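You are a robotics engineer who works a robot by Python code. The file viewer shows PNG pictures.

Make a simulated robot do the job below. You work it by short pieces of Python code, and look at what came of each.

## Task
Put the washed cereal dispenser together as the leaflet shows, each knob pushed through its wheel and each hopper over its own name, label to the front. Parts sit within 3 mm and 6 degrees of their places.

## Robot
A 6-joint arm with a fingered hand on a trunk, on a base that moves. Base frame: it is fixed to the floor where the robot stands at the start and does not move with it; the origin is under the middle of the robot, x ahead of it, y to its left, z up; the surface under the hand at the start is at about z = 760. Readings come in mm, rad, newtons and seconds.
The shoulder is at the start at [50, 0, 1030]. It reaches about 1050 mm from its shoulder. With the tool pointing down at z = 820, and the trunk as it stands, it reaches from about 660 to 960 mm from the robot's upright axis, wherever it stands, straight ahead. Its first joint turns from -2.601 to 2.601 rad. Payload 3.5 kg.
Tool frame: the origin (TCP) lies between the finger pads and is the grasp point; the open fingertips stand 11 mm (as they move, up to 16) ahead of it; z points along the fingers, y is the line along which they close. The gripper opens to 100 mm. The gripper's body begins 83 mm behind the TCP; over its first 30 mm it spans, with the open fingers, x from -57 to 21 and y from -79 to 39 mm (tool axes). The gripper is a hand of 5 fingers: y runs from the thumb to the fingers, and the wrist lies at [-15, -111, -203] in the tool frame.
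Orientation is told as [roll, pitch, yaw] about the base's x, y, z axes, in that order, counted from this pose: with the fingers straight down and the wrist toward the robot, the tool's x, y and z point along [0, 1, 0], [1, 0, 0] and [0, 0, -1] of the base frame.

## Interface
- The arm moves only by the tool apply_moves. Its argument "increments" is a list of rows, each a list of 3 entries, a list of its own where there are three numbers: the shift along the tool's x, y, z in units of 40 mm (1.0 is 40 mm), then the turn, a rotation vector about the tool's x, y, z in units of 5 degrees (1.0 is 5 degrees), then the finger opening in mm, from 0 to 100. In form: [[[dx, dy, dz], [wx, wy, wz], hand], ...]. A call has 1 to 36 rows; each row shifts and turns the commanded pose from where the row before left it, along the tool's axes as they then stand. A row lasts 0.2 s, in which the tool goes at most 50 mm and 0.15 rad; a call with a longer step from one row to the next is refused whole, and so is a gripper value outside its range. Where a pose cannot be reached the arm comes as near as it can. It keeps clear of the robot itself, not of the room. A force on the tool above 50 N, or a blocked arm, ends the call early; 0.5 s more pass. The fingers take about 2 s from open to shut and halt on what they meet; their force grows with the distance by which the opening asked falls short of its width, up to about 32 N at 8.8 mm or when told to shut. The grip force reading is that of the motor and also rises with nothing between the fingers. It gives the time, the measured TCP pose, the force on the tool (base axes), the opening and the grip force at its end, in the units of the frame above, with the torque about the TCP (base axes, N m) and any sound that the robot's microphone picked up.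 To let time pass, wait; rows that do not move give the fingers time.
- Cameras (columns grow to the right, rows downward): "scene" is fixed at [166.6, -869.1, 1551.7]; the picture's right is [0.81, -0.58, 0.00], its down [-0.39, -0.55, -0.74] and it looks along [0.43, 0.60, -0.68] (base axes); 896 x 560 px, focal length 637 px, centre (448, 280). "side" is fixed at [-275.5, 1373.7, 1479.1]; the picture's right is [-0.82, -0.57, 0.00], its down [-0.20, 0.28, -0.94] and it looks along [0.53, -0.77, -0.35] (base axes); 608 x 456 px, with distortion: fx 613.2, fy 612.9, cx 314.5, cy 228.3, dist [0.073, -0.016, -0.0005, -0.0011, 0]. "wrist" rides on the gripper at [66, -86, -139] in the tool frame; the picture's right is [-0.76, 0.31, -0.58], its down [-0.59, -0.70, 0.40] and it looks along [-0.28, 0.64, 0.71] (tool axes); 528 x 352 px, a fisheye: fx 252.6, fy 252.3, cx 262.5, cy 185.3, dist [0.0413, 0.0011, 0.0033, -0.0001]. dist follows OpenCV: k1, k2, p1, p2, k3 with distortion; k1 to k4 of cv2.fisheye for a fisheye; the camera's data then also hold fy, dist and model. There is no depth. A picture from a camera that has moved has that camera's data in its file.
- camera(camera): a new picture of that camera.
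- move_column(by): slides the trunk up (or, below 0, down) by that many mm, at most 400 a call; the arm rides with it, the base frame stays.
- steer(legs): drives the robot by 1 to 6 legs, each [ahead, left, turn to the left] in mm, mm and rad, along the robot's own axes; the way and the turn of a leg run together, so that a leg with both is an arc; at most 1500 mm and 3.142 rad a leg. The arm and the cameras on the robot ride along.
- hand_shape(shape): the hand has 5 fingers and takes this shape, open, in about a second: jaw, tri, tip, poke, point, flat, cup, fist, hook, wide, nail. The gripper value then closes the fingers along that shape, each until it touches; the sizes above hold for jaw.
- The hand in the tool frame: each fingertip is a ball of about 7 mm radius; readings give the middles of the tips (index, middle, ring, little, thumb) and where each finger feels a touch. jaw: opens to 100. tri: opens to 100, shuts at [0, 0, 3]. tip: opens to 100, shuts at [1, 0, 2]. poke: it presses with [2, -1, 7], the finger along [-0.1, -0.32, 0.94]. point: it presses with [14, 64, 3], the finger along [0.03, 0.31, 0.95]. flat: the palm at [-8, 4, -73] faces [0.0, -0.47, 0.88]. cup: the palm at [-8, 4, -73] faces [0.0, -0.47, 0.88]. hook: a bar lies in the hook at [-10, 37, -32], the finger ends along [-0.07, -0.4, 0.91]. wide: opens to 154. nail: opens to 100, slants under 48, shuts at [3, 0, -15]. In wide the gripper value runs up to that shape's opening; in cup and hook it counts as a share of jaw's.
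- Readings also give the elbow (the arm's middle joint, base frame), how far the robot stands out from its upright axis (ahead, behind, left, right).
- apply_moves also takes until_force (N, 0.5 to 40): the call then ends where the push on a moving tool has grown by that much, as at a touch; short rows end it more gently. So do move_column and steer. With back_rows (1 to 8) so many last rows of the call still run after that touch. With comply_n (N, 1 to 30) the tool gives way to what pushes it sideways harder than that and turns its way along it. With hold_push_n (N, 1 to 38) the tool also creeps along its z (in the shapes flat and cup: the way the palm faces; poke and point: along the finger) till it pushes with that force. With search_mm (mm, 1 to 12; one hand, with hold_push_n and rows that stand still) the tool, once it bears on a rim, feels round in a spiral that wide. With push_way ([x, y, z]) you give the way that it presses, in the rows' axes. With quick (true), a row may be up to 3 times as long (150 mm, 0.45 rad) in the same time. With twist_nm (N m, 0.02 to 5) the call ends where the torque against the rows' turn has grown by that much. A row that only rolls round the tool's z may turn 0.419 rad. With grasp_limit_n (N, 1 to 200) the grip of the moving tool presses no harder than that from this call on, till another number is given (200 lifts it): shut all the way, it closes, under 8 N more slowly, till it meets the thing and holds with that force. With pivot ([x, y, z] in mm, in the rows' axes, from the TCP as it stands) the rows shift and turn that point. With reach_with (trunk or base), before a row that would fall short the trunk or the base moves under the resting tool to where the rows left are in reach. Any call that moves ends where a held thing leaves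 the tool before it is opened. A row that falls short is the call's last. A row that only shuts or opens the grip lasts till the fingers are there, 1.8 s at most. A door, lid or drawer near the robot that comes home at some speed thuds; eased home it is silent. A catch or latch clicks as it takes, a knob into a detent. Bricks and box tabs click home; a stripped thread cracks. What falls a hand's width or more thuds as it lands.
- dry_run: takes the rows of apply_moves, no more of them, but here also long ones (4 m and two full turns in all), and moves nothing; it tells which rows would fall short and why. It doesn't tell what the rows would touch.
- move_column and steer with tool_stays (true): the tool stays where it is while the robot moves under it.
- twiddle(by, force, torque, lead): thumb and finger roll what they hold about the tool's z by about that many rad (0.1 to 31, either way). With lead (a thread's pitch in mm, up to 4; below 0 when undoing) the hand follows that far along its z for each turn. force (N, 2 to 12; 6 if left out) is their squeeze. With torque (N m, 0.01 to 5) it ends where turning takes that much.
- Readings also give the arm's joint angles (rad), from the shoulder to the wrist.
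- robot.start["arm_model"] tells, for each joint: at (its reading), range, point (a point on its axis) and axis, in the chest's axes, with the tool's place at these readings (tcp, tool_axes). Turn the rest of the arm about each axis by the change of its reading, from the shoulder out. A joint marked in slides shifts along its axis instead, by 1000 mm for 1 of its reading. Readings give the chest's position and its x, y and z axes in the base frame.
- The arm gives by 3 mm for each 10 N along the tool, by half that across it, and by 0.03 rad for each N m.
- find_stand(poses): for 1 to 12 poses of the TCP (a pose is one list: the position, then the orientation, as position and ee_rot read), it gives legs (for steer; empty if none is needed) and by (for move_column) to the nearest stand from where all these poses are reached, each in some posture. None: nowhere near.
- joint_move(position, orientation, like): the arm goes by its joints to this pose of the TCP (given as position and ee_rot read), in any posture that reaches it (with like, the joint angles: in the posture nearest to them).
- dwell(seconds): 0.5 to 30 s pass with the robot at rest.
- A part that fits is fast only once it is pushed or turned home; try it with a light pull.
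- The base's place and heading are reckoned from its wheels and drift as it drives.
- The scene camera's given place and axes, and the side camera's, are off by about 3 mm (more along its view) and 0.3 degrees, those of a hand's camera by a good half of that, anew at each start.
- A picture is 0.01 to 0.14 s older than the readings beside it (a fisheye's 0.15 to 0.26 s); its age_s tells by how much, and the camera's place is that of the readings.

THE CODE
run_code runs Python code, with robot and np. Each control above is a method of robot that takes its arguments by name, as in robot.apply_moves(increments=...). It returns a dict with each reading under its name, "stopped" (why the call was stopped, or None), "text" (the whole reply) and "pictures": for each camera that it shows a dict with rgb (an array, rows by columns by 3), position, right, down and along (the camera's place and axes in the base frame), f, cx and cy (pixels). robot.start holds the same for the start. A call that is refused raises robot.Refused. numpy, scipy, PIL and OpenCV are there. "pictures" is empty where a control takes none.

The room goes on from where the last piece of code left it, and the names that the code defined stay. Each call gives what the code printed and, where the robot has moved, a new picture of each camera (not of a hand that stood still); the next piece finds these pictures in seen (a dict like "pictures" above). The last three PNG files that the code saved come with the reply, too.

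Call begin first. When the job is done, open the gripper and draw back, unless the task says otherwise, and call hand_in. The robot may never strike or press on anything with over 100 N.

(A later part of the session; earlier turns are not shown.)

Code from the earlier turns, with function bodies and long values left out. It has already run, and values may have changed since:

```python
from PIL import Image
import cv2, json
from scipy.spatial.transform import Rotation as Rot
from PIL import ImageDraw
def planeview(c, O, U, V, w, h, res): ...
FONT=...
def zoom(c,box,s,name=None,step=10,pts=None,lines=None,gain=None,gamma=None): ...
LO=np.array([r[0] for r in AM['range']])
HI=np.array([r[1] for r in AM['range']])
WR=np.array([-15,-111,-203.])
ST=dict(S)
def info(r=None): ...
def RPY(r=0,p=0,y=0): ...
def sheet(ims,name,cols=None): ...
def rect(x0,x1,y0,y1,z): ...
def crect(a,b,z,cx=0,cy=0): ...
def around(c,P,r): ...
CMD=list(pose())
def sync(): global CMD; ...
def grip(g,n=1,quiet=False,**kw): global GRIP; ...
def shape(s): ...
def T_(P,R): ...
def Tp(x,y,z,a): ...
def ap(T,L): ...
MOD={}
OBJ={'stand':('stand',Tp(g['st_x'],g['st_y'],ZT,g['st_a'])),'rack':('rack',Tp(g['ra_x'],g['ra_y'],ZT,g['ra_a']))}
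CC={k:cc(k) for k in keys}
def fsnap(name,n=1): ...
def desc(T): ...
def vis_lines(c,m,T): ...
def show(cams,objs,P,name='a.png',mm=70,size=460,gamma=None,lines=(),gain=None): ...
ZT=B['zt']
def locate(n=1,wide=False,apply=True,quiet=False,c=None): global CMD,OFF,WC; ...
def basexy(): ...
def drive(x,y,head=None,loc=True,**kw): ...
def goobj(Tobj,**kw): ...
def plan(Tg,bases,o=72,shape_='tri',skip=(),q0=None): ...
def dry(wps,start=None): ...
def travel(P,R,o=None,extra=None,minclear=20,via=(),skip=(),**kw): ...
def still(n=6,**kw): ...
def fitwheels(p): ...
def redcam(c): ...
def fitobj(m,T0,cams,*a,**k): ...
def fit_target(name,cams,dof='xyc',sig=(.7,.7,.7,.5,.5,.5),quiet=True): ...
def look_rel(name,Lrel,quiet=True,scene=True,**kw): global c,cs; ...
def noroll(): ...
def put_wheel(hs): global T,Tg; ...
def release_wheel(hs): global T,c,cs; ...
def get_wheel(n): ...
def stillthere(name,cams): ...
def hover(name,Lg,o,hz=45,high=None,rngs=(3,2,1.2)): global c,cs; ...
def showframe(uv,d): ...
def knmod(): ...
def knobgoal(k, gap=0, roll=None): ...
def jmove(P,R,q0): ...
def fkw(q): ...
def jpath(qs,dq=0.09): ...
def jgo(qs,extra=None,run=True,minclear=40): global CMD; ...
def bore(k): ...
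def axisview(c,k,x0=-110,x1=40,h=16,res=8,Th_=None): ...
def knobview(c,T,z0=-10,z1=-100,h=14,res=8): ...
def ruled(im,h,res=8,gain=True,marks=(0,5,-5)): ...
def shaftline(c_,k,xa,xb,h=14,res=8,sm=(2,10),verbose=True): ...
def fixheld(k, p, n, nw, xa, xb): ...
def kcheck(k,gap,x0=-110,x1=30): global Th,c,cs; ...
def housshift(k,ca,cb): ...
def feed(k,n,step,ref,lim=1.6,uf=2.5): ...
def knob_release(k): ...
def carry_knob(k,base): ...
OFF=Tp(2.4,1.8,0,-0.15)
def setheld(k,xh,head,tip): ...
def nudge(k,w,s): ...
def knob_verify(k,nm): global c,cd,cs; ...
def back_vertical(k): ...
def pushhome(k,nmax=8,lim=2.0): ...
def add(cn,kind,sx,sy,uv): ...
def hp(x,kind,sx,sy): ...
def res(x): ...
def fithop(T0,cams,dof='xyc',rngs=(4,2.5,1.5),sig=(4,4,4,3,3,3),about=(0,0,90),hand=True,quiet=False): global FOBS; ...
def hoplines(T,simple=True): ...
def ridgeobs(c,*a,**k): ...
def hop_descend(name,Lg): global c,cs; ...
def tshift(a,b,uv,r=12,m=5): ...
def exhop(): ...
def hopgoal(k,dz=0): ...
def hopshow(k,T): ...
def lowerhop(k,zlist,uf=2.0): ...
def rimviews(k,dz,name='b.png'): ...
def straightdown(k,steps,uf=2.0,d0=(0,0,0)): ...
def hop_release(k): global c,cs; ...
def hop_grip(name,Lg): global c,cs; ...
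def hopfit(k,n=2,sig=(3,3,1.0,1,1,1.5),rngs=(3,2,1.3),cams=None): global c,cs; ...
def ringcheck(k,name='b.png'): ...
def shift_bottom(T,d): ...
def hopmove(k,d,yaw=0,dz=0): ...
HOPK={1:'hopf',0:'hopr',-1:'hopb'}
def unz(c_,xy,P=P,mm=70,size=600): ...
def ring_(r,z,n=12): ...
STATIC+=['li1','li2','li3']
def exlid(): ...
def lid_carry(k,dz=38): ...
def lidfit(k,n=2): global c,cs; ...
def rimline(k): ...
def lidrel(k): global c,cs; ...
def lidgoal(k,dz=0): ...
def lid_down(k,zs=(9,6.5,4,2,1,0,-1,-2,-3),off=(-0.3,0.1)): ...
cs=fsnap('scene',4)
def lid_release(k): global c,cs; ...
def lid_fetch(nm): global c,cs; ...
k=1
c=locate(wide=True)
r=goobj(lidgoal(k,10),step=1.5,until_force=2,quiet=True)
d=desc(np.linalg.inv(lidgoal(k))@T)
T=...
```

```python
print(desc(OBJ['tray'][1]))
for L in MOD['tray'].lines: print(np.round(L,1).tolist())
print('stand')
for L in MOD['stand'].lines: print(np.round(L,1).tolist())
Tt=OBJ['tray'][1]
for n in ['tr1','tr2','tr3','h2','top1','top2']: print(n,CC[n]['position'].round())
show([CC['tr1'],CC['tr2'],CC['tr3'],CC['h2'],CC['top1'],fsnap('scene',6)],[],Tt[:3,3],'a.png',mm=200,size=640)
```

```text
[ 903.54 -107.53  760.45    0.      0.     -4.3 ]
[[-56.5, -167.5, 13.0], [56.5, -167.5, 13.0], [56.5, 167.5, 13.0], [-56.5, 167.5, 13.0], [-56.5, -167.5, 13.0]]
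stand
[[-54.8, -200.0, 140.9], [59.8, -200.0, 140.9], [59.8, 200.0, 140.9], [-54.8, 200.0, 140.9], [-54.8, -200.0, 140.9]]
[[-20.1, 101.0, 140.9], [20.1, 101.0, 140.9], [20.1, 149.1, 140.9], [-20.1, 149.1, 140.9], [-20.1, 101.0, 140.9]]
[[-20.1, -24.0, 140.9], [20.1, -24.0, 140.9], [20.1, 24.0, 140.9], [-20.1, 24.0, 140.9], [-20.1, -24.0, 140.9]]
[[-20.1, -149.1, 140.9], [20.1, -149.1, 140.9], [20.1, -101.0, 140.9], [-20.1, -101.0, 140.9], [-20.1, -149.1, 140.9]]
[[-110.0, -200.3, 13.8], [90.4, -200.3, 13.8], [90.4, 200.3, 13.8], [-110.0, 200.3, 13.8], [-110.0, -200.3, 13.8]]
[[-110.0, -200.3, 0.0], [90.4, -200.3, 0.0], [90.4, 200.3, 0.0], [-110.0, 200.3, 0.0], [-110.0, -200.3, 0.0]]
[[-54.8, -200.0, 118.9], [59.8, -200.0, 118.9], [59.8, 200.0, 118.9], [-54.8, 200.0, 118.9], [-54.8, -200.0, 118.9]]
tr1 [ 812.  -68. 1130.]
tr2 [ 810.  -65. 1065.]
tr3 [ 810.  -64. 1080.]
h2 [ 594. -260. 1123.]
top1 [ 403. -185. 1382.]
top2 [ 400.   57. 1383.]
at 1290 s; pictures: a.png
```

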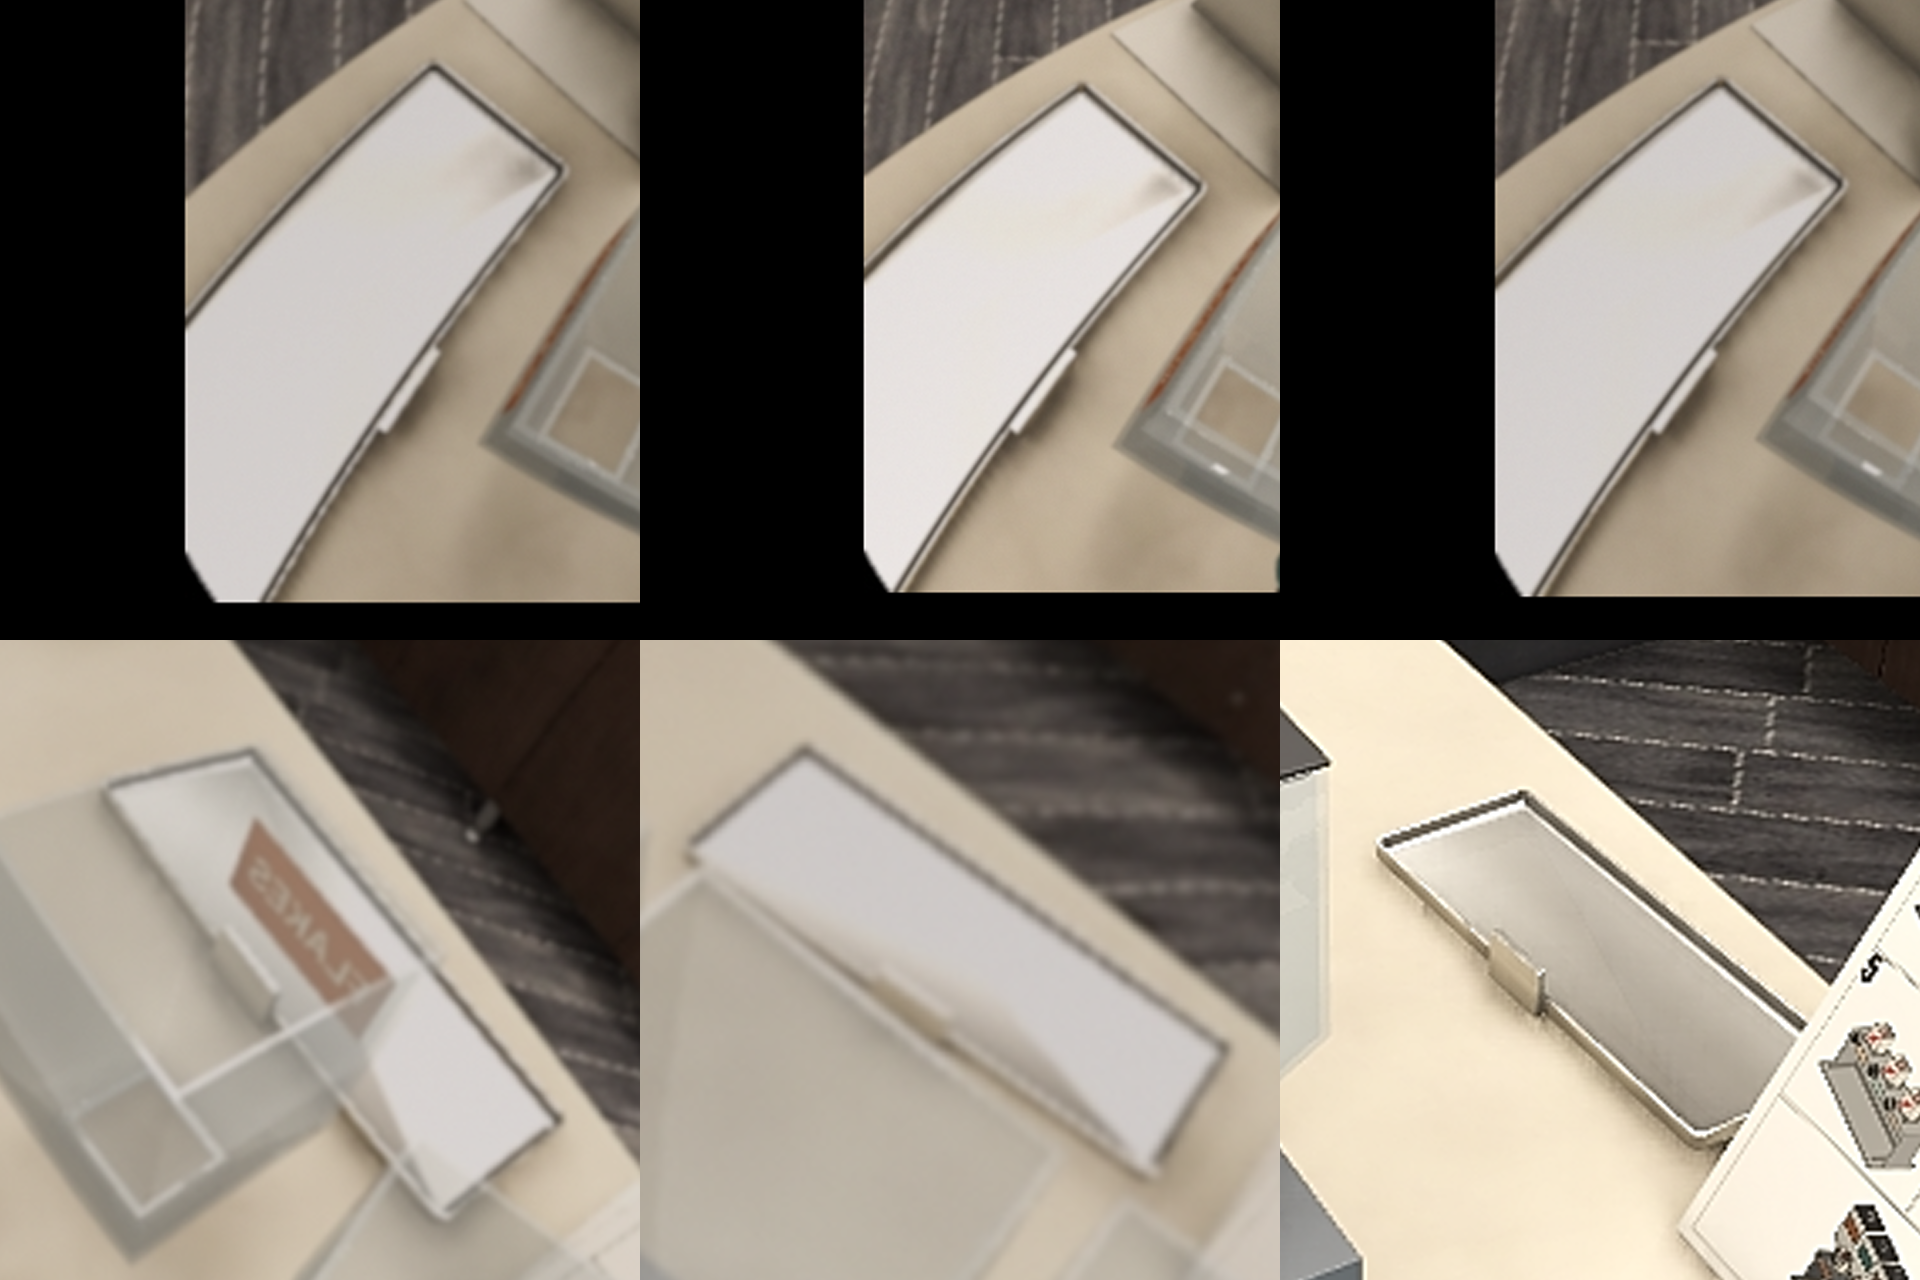

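```python
cs=fsnap('scene',10); cd=fsnap('side',10); CC['sc_l']=cs; CC['sd_l']=cd
sheet([zoom(cs,(715,355,805,435),9,step=0),zoom(cs,(630,345,735,470),6,step=0,gamma=0.7),zoom(cs,(570,280,640,350),10,step=0,gamma=0.7)],'a.png',3)
sheet([zoom(cs,(265,230,475,420),4.5,step=20,gamma=0.7),zoom(cd,(305,195,455,300),7,step=10,gamma=0.6)],'b.png',2)
print(desc(OBJ['leaf'][1]),[np.round(L).tolist() for L in MOD['leaf'].lines])
```

```text
[0. 0. 0. 0. 0. 0.] [[[923.0, -334.0, 1024.0], [860.0, -749.0, 1028.0]]]
at 1290 s; pictures: none, as the robot has not moved
```

View a.png

```text
The path a.png is not an absolute path, it should start with `/`. Maybe you meant /a.png?
```

```python
import os
print(os.getcwd())
s1=[zoom(cs,(715,355,805,435),7,step=0),zoom(cs,(630,345,735,470),5,step=0,gamma=0.7),zoom(cs,(570,280,640,350),9,step=0,gamma=0.7)]
sheet(s1,'l1.png',3)
sheet([zoom(cs,(265,230,475,420),4.2,step=20,gamma=0.7),zoom(cd,(305,195,455,300),6.5,step=10,gamma=0.6)],'l2.png',2)
print(os.listdir('.')[:50])
```

```text
/workdir/runs/start0
['l1.png', 'now.json', '.link', 'l2.png', '.new', 'a.png', '.mark', 'c.png', '.shown', 'printed.txt', 'pics', 'b.png']
at 1290 s; pictures: l1.png, l2.png
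```

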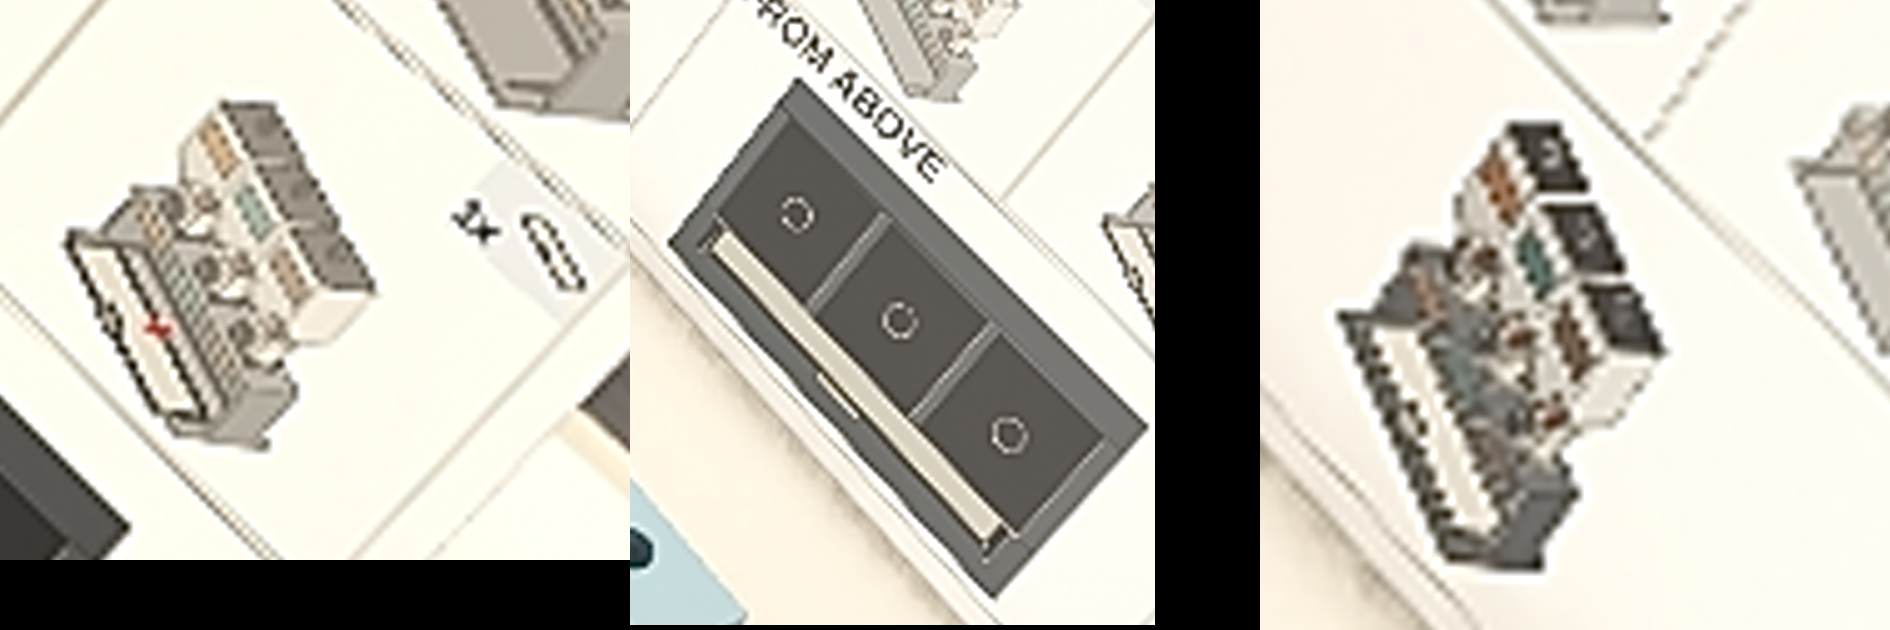

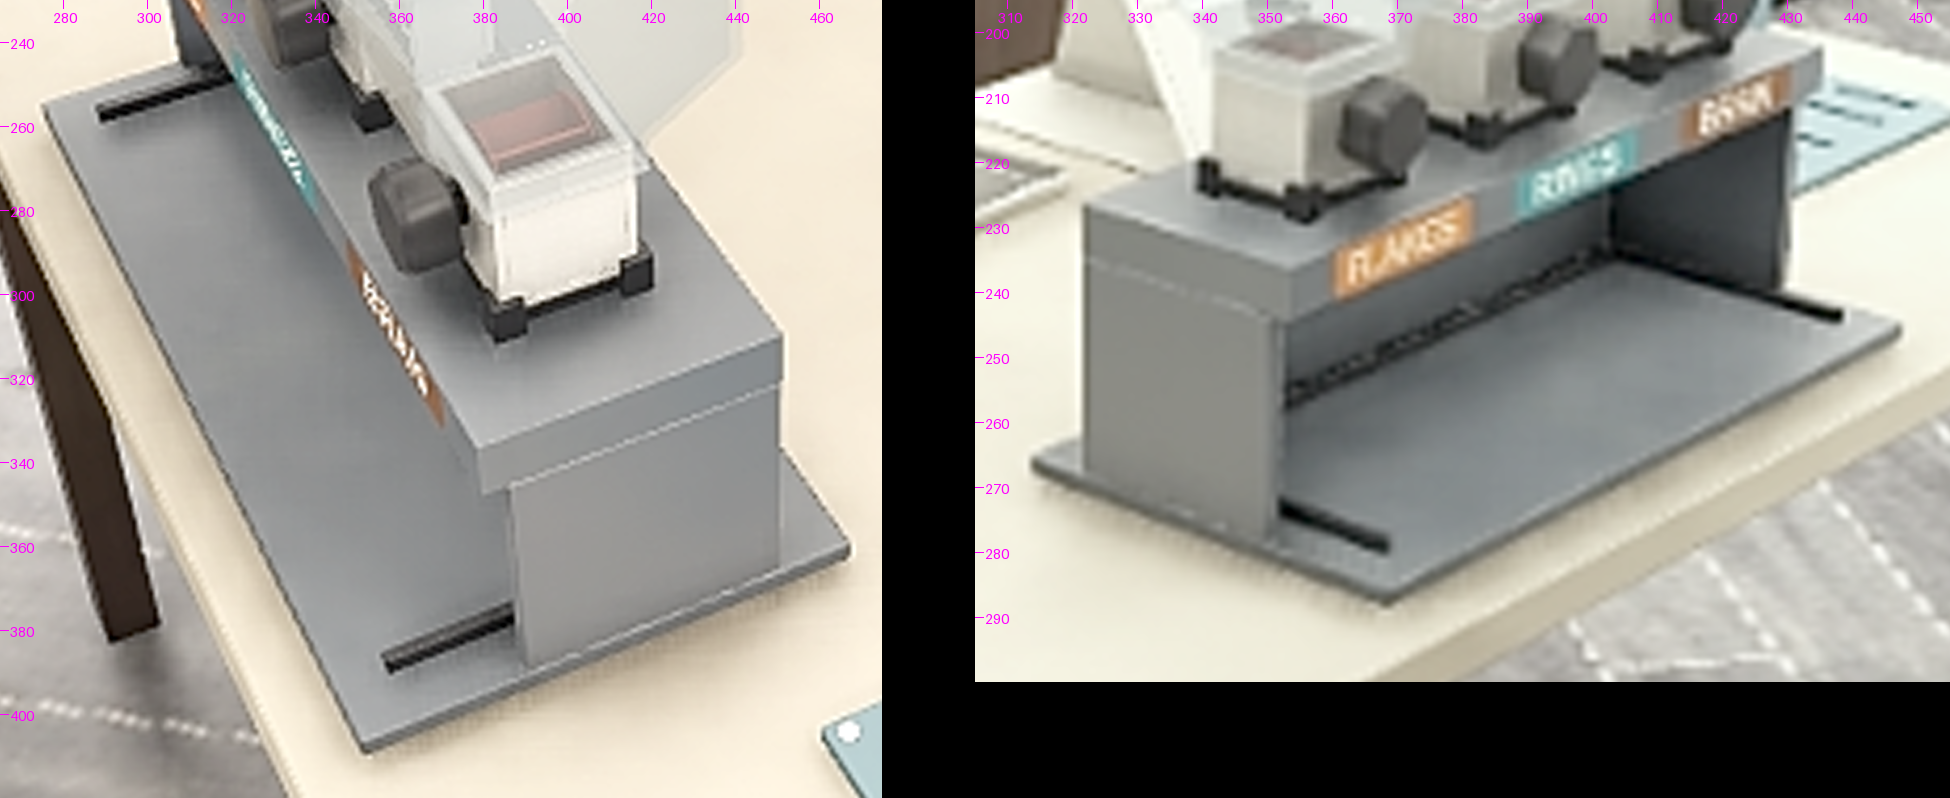

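```python
def Z2px(p,x0,y0,s,ox=0): return np.array([(p[0]-ox)/s+x0,p[1]/s+y0])
src=np.array([Z2px(p,630,345,5,630) for p in [(797,76),(1150,427),(994,600),(667,243)]],np.float32)
res=3.0
dst=np.array([[0,0],[400,0],[400,200],[0,200]],np.float32)*res+60
H=cv2.getPerspectiveTransform(src,dst)
im=cv2.warpPerspective(cs['rgb'],H,(int(400*res+120),int(200*res+120)),flags=cv2.INTER_CUBIC)
def grid(im):
    I=Image.fromarray(im); d=ImageDraw.Draw(I)
    for x in range(-110,91,10):
        v=60+(90-x)*res; d.line([(0,v),(14,v)],fill=(255,0,255)); d.text((16,v-7),str(x),fill=(255,0,255),font=FONT); d.line([(I.width/2-60-5,v),(I.width/2-60+5,v)],fill=(255,0,255))
    for y in range(-200,201,20):
        u=60+(200-y)*res; d.line([(u,I.height-14),(u,I.height)],fill=(255,0,255)); d.text((u-12,I.height-30),str(y),fill=(255,0,255),font=FONT)
    return I
S=OBJ['stand'][1]
def plate(c,z): return planeview(c,ap(S,[90+20,220,z]),-S[:3,1],-S[:3,0],440,240,res)
g=lambda im:(255*(im/255.)**0.7).astype(np.uint8)
sheet([grid(g(im)),grid(g(plate(cs,12)))],'l1.png',1)
```

```text
at 1290 s; pictures: l1.png
```

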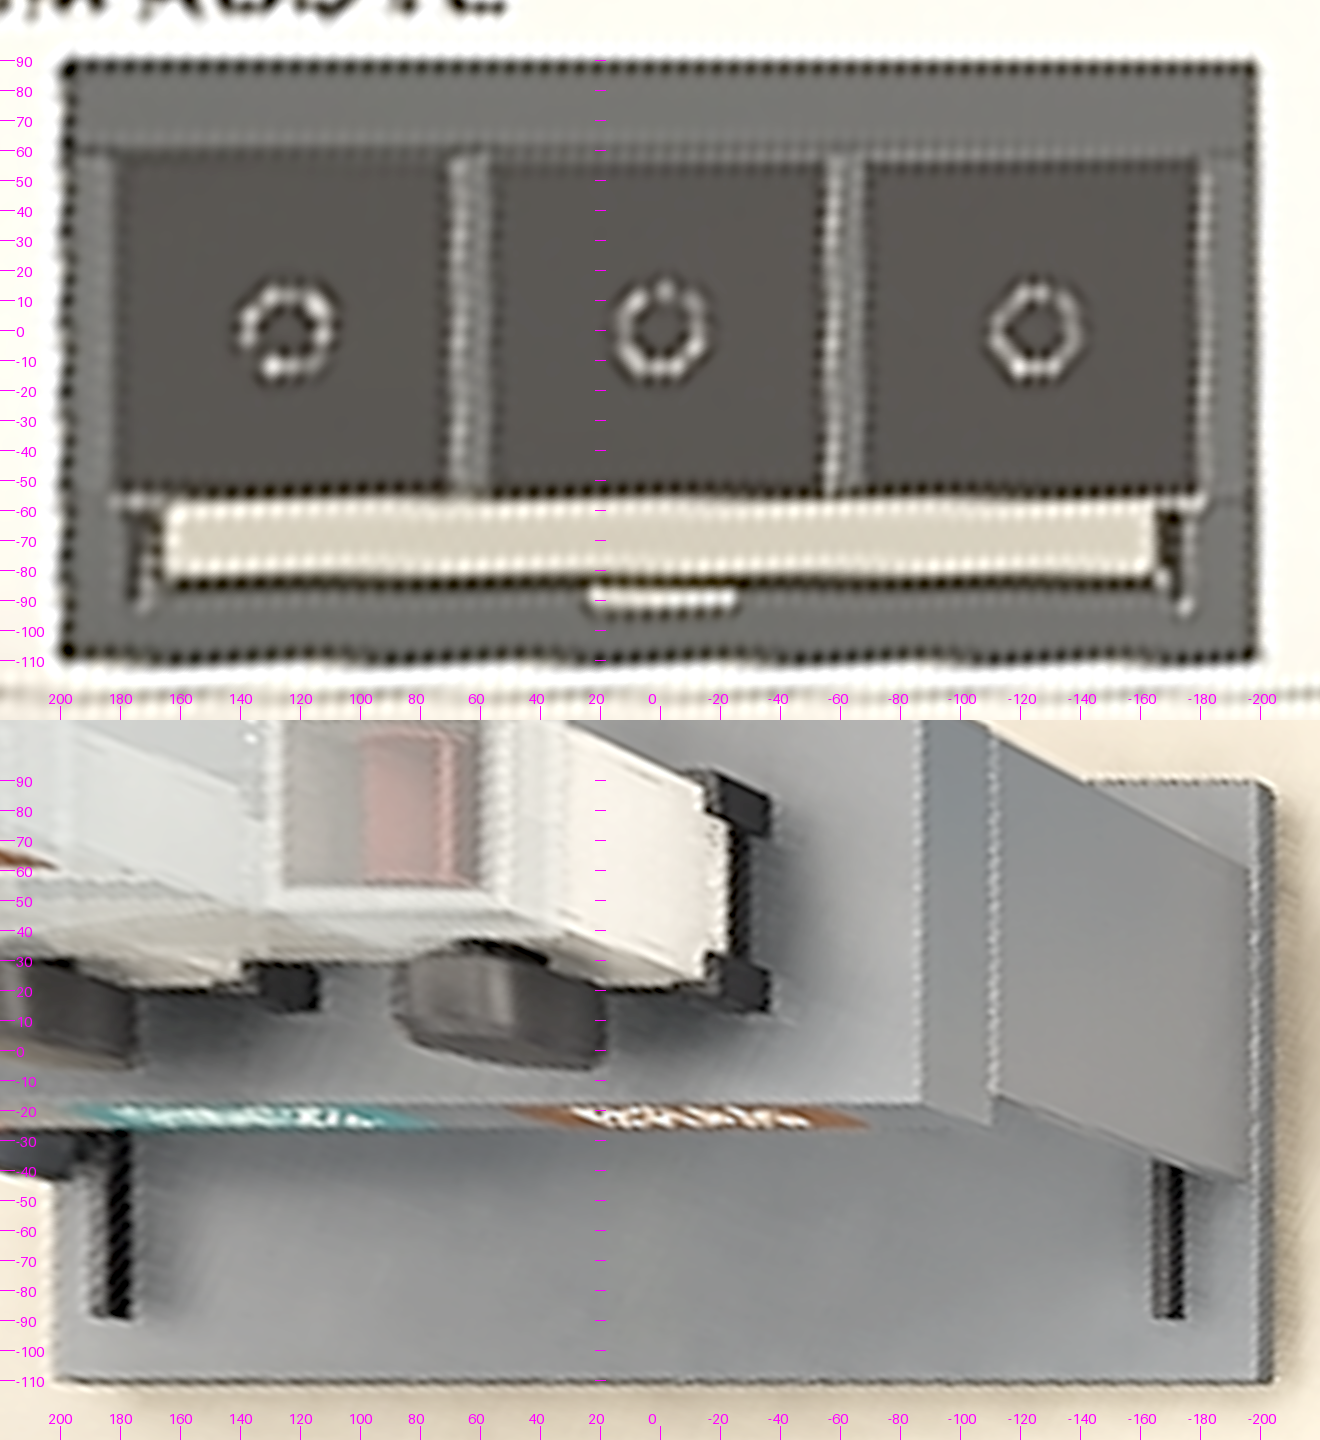

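```python
print(ST['text'])
Tt=OBJ['tray'][1]
def rimpose(Tt,roll=20,z=14):
    R=Tt[:3,:3]@Rot.from_euler('y',-roll,degrees=True).as_matrix()@RPY(0,0,-90)
    return T_(ap(Tt,[0,167,z]),R)
for roll in (10,20,28):
    Tg=rimpose(Tt,roll); print(roll,'wrist',ap(Tg,WR).round())
    plan(Tg,[(70,380,0),(70,420,0,1150),(40,380,0,1150)],o=30,shape_='tip',skip=['tray','table'])
print(LO,HI)
```

```text
time: 1289.8
position: [535.6, -13.6, 1215.8]
ee_rot: [0.007, 0.009, -0.146]
wrist_force: [-0.2, -0.3, -0.1]
mean force: [-0.19, 0.01, -0.07]
wrist_torque: [-0.01, -0.01, 0.01]
opening: 45.7
gripper_force: 0.0
shape: tri
fingertips: [[9.0, 29.2, 4.0], [-8.4, 28.9, 3.8], [-24.2, -17.2, -41.0], [-33.4, -16.0, -49.2], [-0.6, -31.6, 3.4]]
joint angles: [0.368, 1.93, 0.0, 0.115, 0.126, -1.307, -0.188]
elbow: [334.5, 16.3, 1383.9]
trunk travel left (down, up): [-704.0, 6.0]
robot x, y, heading: [-150.1, 169.9, 0.027]
stands out: [740.0, 352.0, 310.0, 314.0]
chest position: [-149.9, 171.1, 1208.2]
chest axes: [[0.9996, 0.0269, 0.0007], [-0.0269, 0.9996, -0.0002], [-0.0007, 0.0002, 1.0]]
10 wrist [875. 173. 972.]
(70, 380, 0) [ 0.27  1.28  0.    0.34 -0.69 -1.08  1.71] False [(96.9, 'hopf', [-424, -196, -412]), (162.2, 'li1', [-424, -196, -412])]
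(70, 420, 0, 1150) [ 0.32  1.35  0.    0.33 -0.66 -1.11  1.62] False [(119.5, 'hopf', [-430, -219, -379]), (167.4, 'stand', [-206, -161, -284])]
(40, 380, 0, 1150) [ 0.26  1.35  0.    0.35 -0.67 -1.15  1.67] False [(103.8, 'hopf', [-452, -196, -385]), (156.4, 'stand', [-204, -148, -282])]
20 wrist [841. 176. 960.]
(70, 380, 0) [ 0.28  1.25  0.    0.31 -0.74 -0.92  1.85] True [(95.5, 'hopf', [-352, -194, -473]), (153.4, 'stand', [-144, -143, -306])]
(70, 420, 0, 1150) [ 0.33  1.33  0.    0.3  -0.69 -0.95  1.74] True [(119.9, 'hopf', [-363, -216, -442]), (154.1, 'stand', [-150, -152, -295])]
(40, 380, 0, 1150) [ 0.26  1.33  0.    0.32 -0.7  -0.99  1.79] True [(105.1, 'hopf', [-383, -194, -451]), (144.9, 'stand', [-154, -142, -296])]
28 wrist [816. 178. 947.]
(70, 380, 0) [ 0.28  1.22  0.    0.29 -0.8  -0.79  1.98] True [(95.4, 'hopf', [-290, -193, -511]), (141.4, 'stand', [-100, -136, -298])]
(70, 420, 0, 1150) [ 0.33  1.3   0.    0.28 -0.73 -0.81  1.86] True [(121.7, 'hopf', [-304, -214, -482]), (142.7, 'stand', [-106, -143, -290])]
(40, 380, 0, 1150) [ 0.27  1.31  0.    0.3  -0.75 -0.86  1.92] True [(107.5, 'hopf', [-322, -192, -494]), (135.2, 'stand', [-135, -143, -316])]
[-2.57  0.66  0.    0.   -2.86 -2.01 -3.  ] [2.57 2.41 0.   0.33 2.86 2.01 3.  ]
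at 1290 s; pictures: none, as the robot has not moved
```

```python
R1=RPY(0,0,-30)
r=travel([560,270,1050],R1,o=46,via=[(np.r_[CMD[0][:2],1245],CMD[1]),(np.array([560,270,1245.]),R1)],minclear=25); info(r)
r=drive(70,400,loc=False,until_force=15)
print(ST['text'].split('stands out')[1][:40])
```

```text
stop None | p [557.6, 270.2, 1050.0] rpy [  0.3  -0.4 -29.7] | F [0.3, -1.4, 0.3] T [0.0, 0.01, -0.02] | open 45.7 gf 0.0 | q [-0.216, 1.648, 0.0, 0.091, -0.466, -1.182, 0.84] | t 1293.9
stop None | p [776.0, 497.8, 1049.8] rpy [  0.3  -0.5 -29.7] | F [0.2, -0.2, 0.9] T [0.01, -0.01, -0.01] | open 45.7 gf 0.1 | q [-0.218, 1.648, 0.0, 0.091, -0.466, -1.182, 0.841] | t 1300.7
   base [ 71.53 401.98   1.38]
: [762.0, 342.0, 310.0, 310.0]
chest pos
at 1301 s; pictures: scene, wrist, side
```

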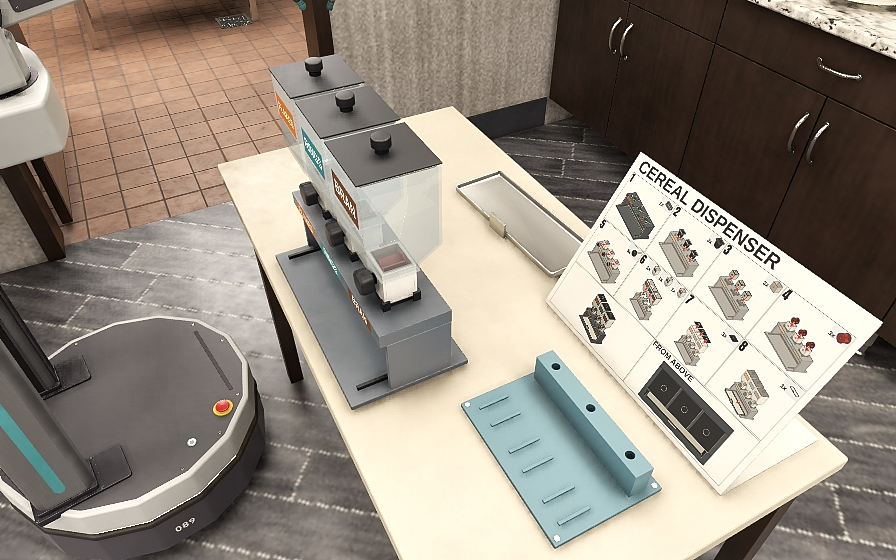

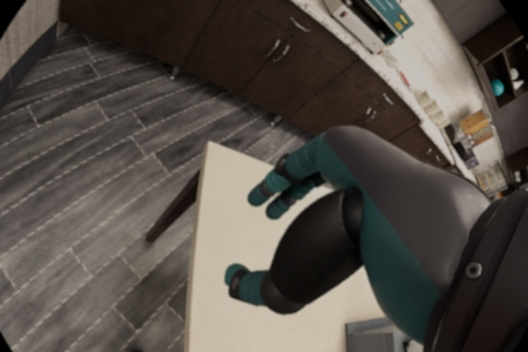

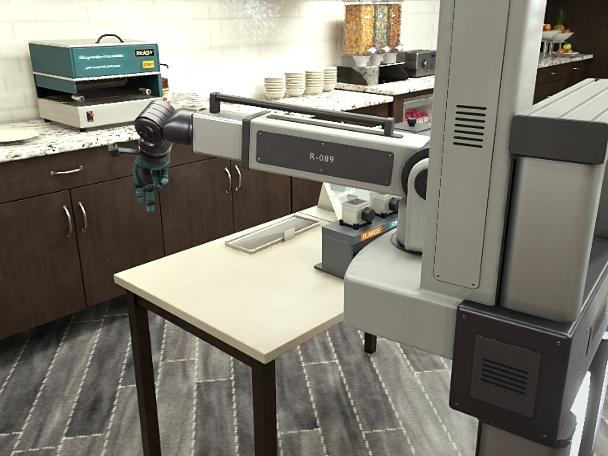

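```python
shape('tip'); GRIP=100; sync()
grip(40,n=2)
Tg=rimpose(Tt,20); R=Tg[:3,:3]
print(dry([(np.array([830,200,930.]),R)]))
r=travel([830,200,930],R,o=40,minclear=40); info(r)
c=locate(2,wide=True); c=locate(2,wide=True); print(desc(OFF),basexy())
CC['ty1']=c
L=[]
for n in STATIC+['tray']: L+=vis_lines(c,*OBJ[n])
zoom(c,(0,0,528,352),3,'t1.png',step=20,lines=L)
```

```text
tip 98.2 [[1.0, 55.1, -0.5], [-10.1, -8.9, -26.9], [-24.2, -17.2, -41.0], [-33.4, -16.0, -49.2], [0.4, -57.3, 3.5]]
stop None | p [776.0, 497.8, 1049.7] rpy [  0.3  -0.5 -29.7] | F [-0.6, -0.5, 0.0] T [0.0, -0.02, 0.01] | open 40.9 gf 0.1 | q [-0.218, 1.648, 0.0, 0.091, -0.466, -1.182, 0.841] | t 1304.1
   tips [[0.2, 27.2, 3.7], [-8.7, -10.7, -32.8], [-24.2, -17.2, -41.0], [-33.4, -16.0, -49.2], [0.6, -28.5, 2.6]]
every row is in reach
stop None | p [825.6, 199.8, 930.6] rpy [ 20.    0.  -94.3] | F [0.9, 0.7, 0.4] T [0.01, 0.03, 0.0] | open 40.6 gf 0.1 | q [0.157, 1.426, 0.0, 0.164, -0.698, -1.147, 1.838] | t 1307.9
locate n 93 med 0.11 corr [ 3.31  4.   -0.32  0.17 -0.06 -0.34] sd [1.14 3.41 0.65]
locate n 93 med 0.09 corr [ 0.14  0.42 -0.03 -0.01  0.01 -0.  ] sd [1.14 3.43 0.65]
[ 6.05 10.13  0.    0.    0.   -0.39] [ 76.76 409.86   1.06]
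at 1309 s; pictures: scene, wrist, side, t1.png
```

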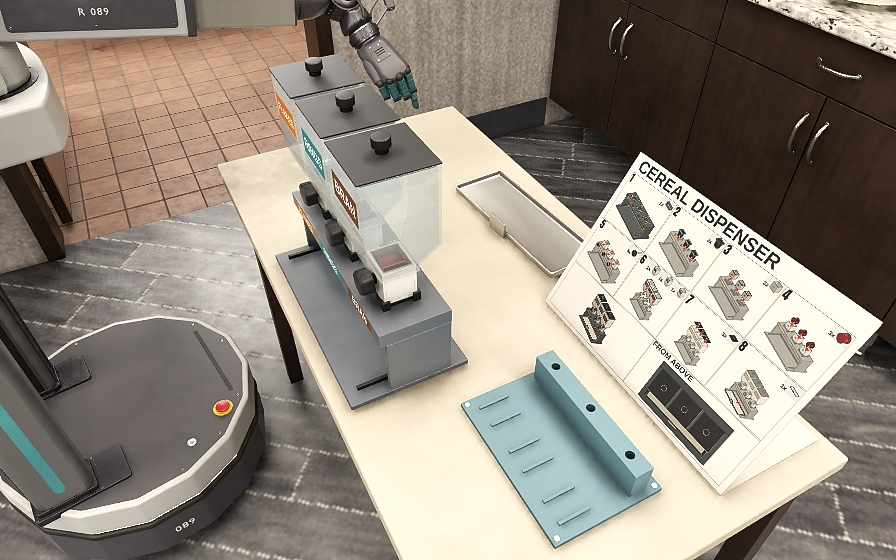

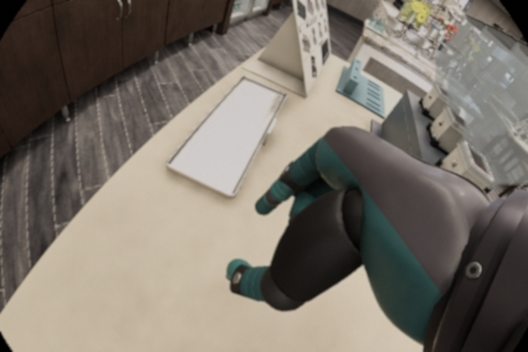

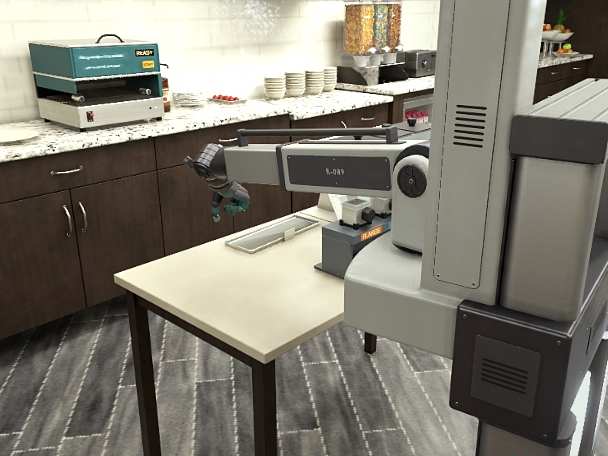

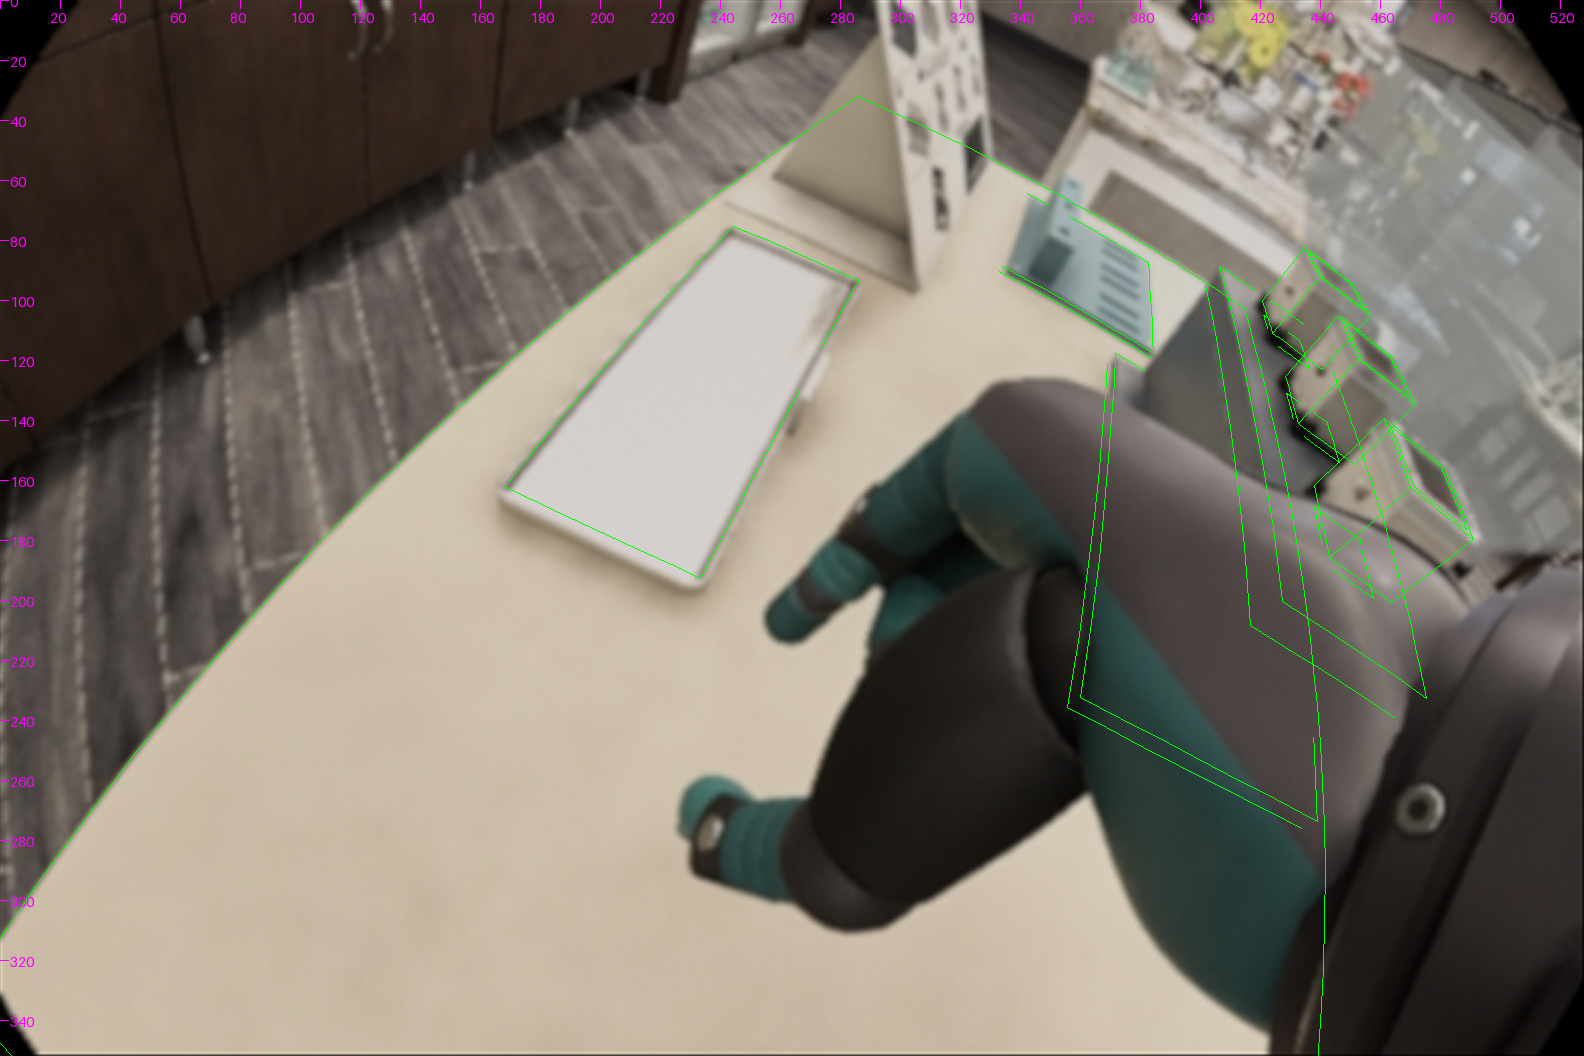

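```python
def traylines(p):
    T=Tp(p['x'],p['y'],ZT,p['yaw']); W,L,H,t=p['W'],p['L'],p['H'],p['t']
    x1=-W/2; x0=x1-p['tt']; a=p['tw']/2
    Ls=[crect(W,L,H),crect(W-2*t,L-2*t,H),crect(W,L,0),rect(x0,x1,-a,a,p['th'])]+[np.array([[x,y,p['tb']],[x,y,p['th']]]) for x in(x0,x1) for y in(-a,a)]+[rect(x0,x1,-a,a,p['tb'])]
    return [ap(T,np.array(l,float)) for l in Ls]
PT=dict(x=903.5,y=-107.5,yaw=-4.3,W=115,L=340,H=12,t=2,tt=8,tw=50,th=36,tb=0)
cs=CC['sc_l']; Ls=traylines(PT)
sheet([zoom(cs,(450,163,530,243),10,step=10,lines=Ls),zoom(cs,(450,163,530,243),10,step=10),zoom(cs,(500,205,590,285),10,step=10,lines=Ls),zoom(cs,(500,205,590,285),10,step=10)],'t1.png',2)
```

```text
at 1309 s; pictures: t1.png
```

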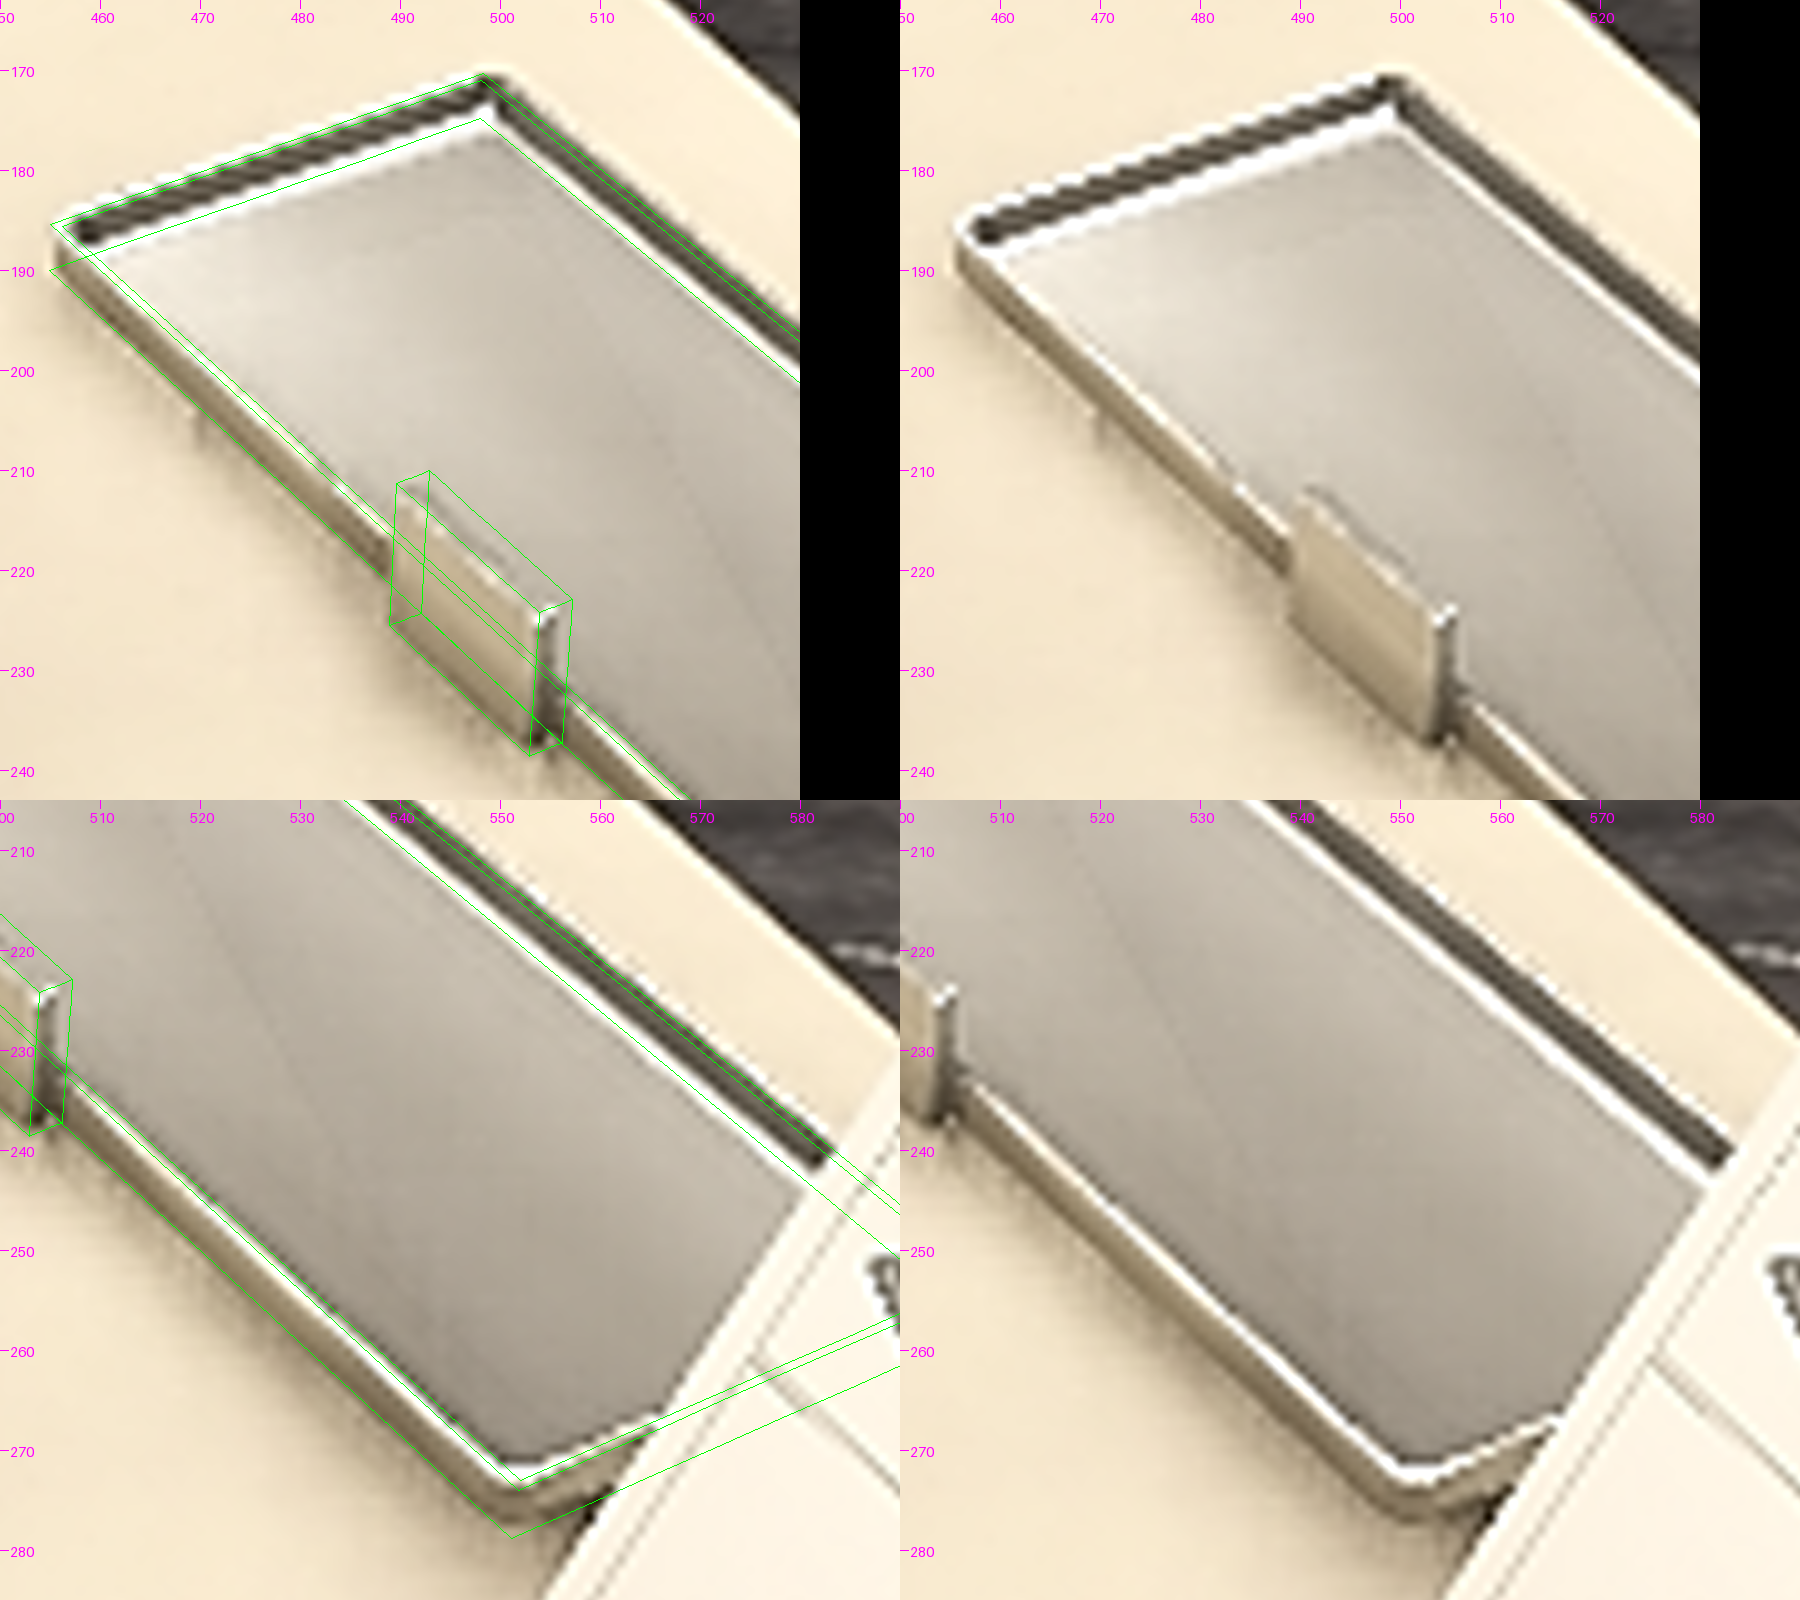

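```python
PT.update(x=903.9,y=-106.5,H=12.5,tt=6.5,th=35)
Ls=traylines(PT); Tt=Tp(PT['x'],PT['y'],ZT,PT['yaw'])
ims=[]
for cam,P,mm in [(CC['tr2'],[-58,0,20],50),(CC['tr2'],[0,-150,10],75),(CC['top2'],[0,150,10],90),(CC['ty1'],[0,160,10],75),(CC['ty1'],[-58,0,20],50),(CC['sd_l'],[0,60,10],150)]:
    Pw=ap(Tt,P); r_=int(mm*cam['f']/np.linalg.norm(Pw-cam['position'])); ims.append(zoom(cam,around(cam,Pw,r_),620/(2*r_),step=0,lines=Ls,gain=True))
sheet(ims,'t1.png',3)
```

```text
at 1309 s; pictures: t1.png
```

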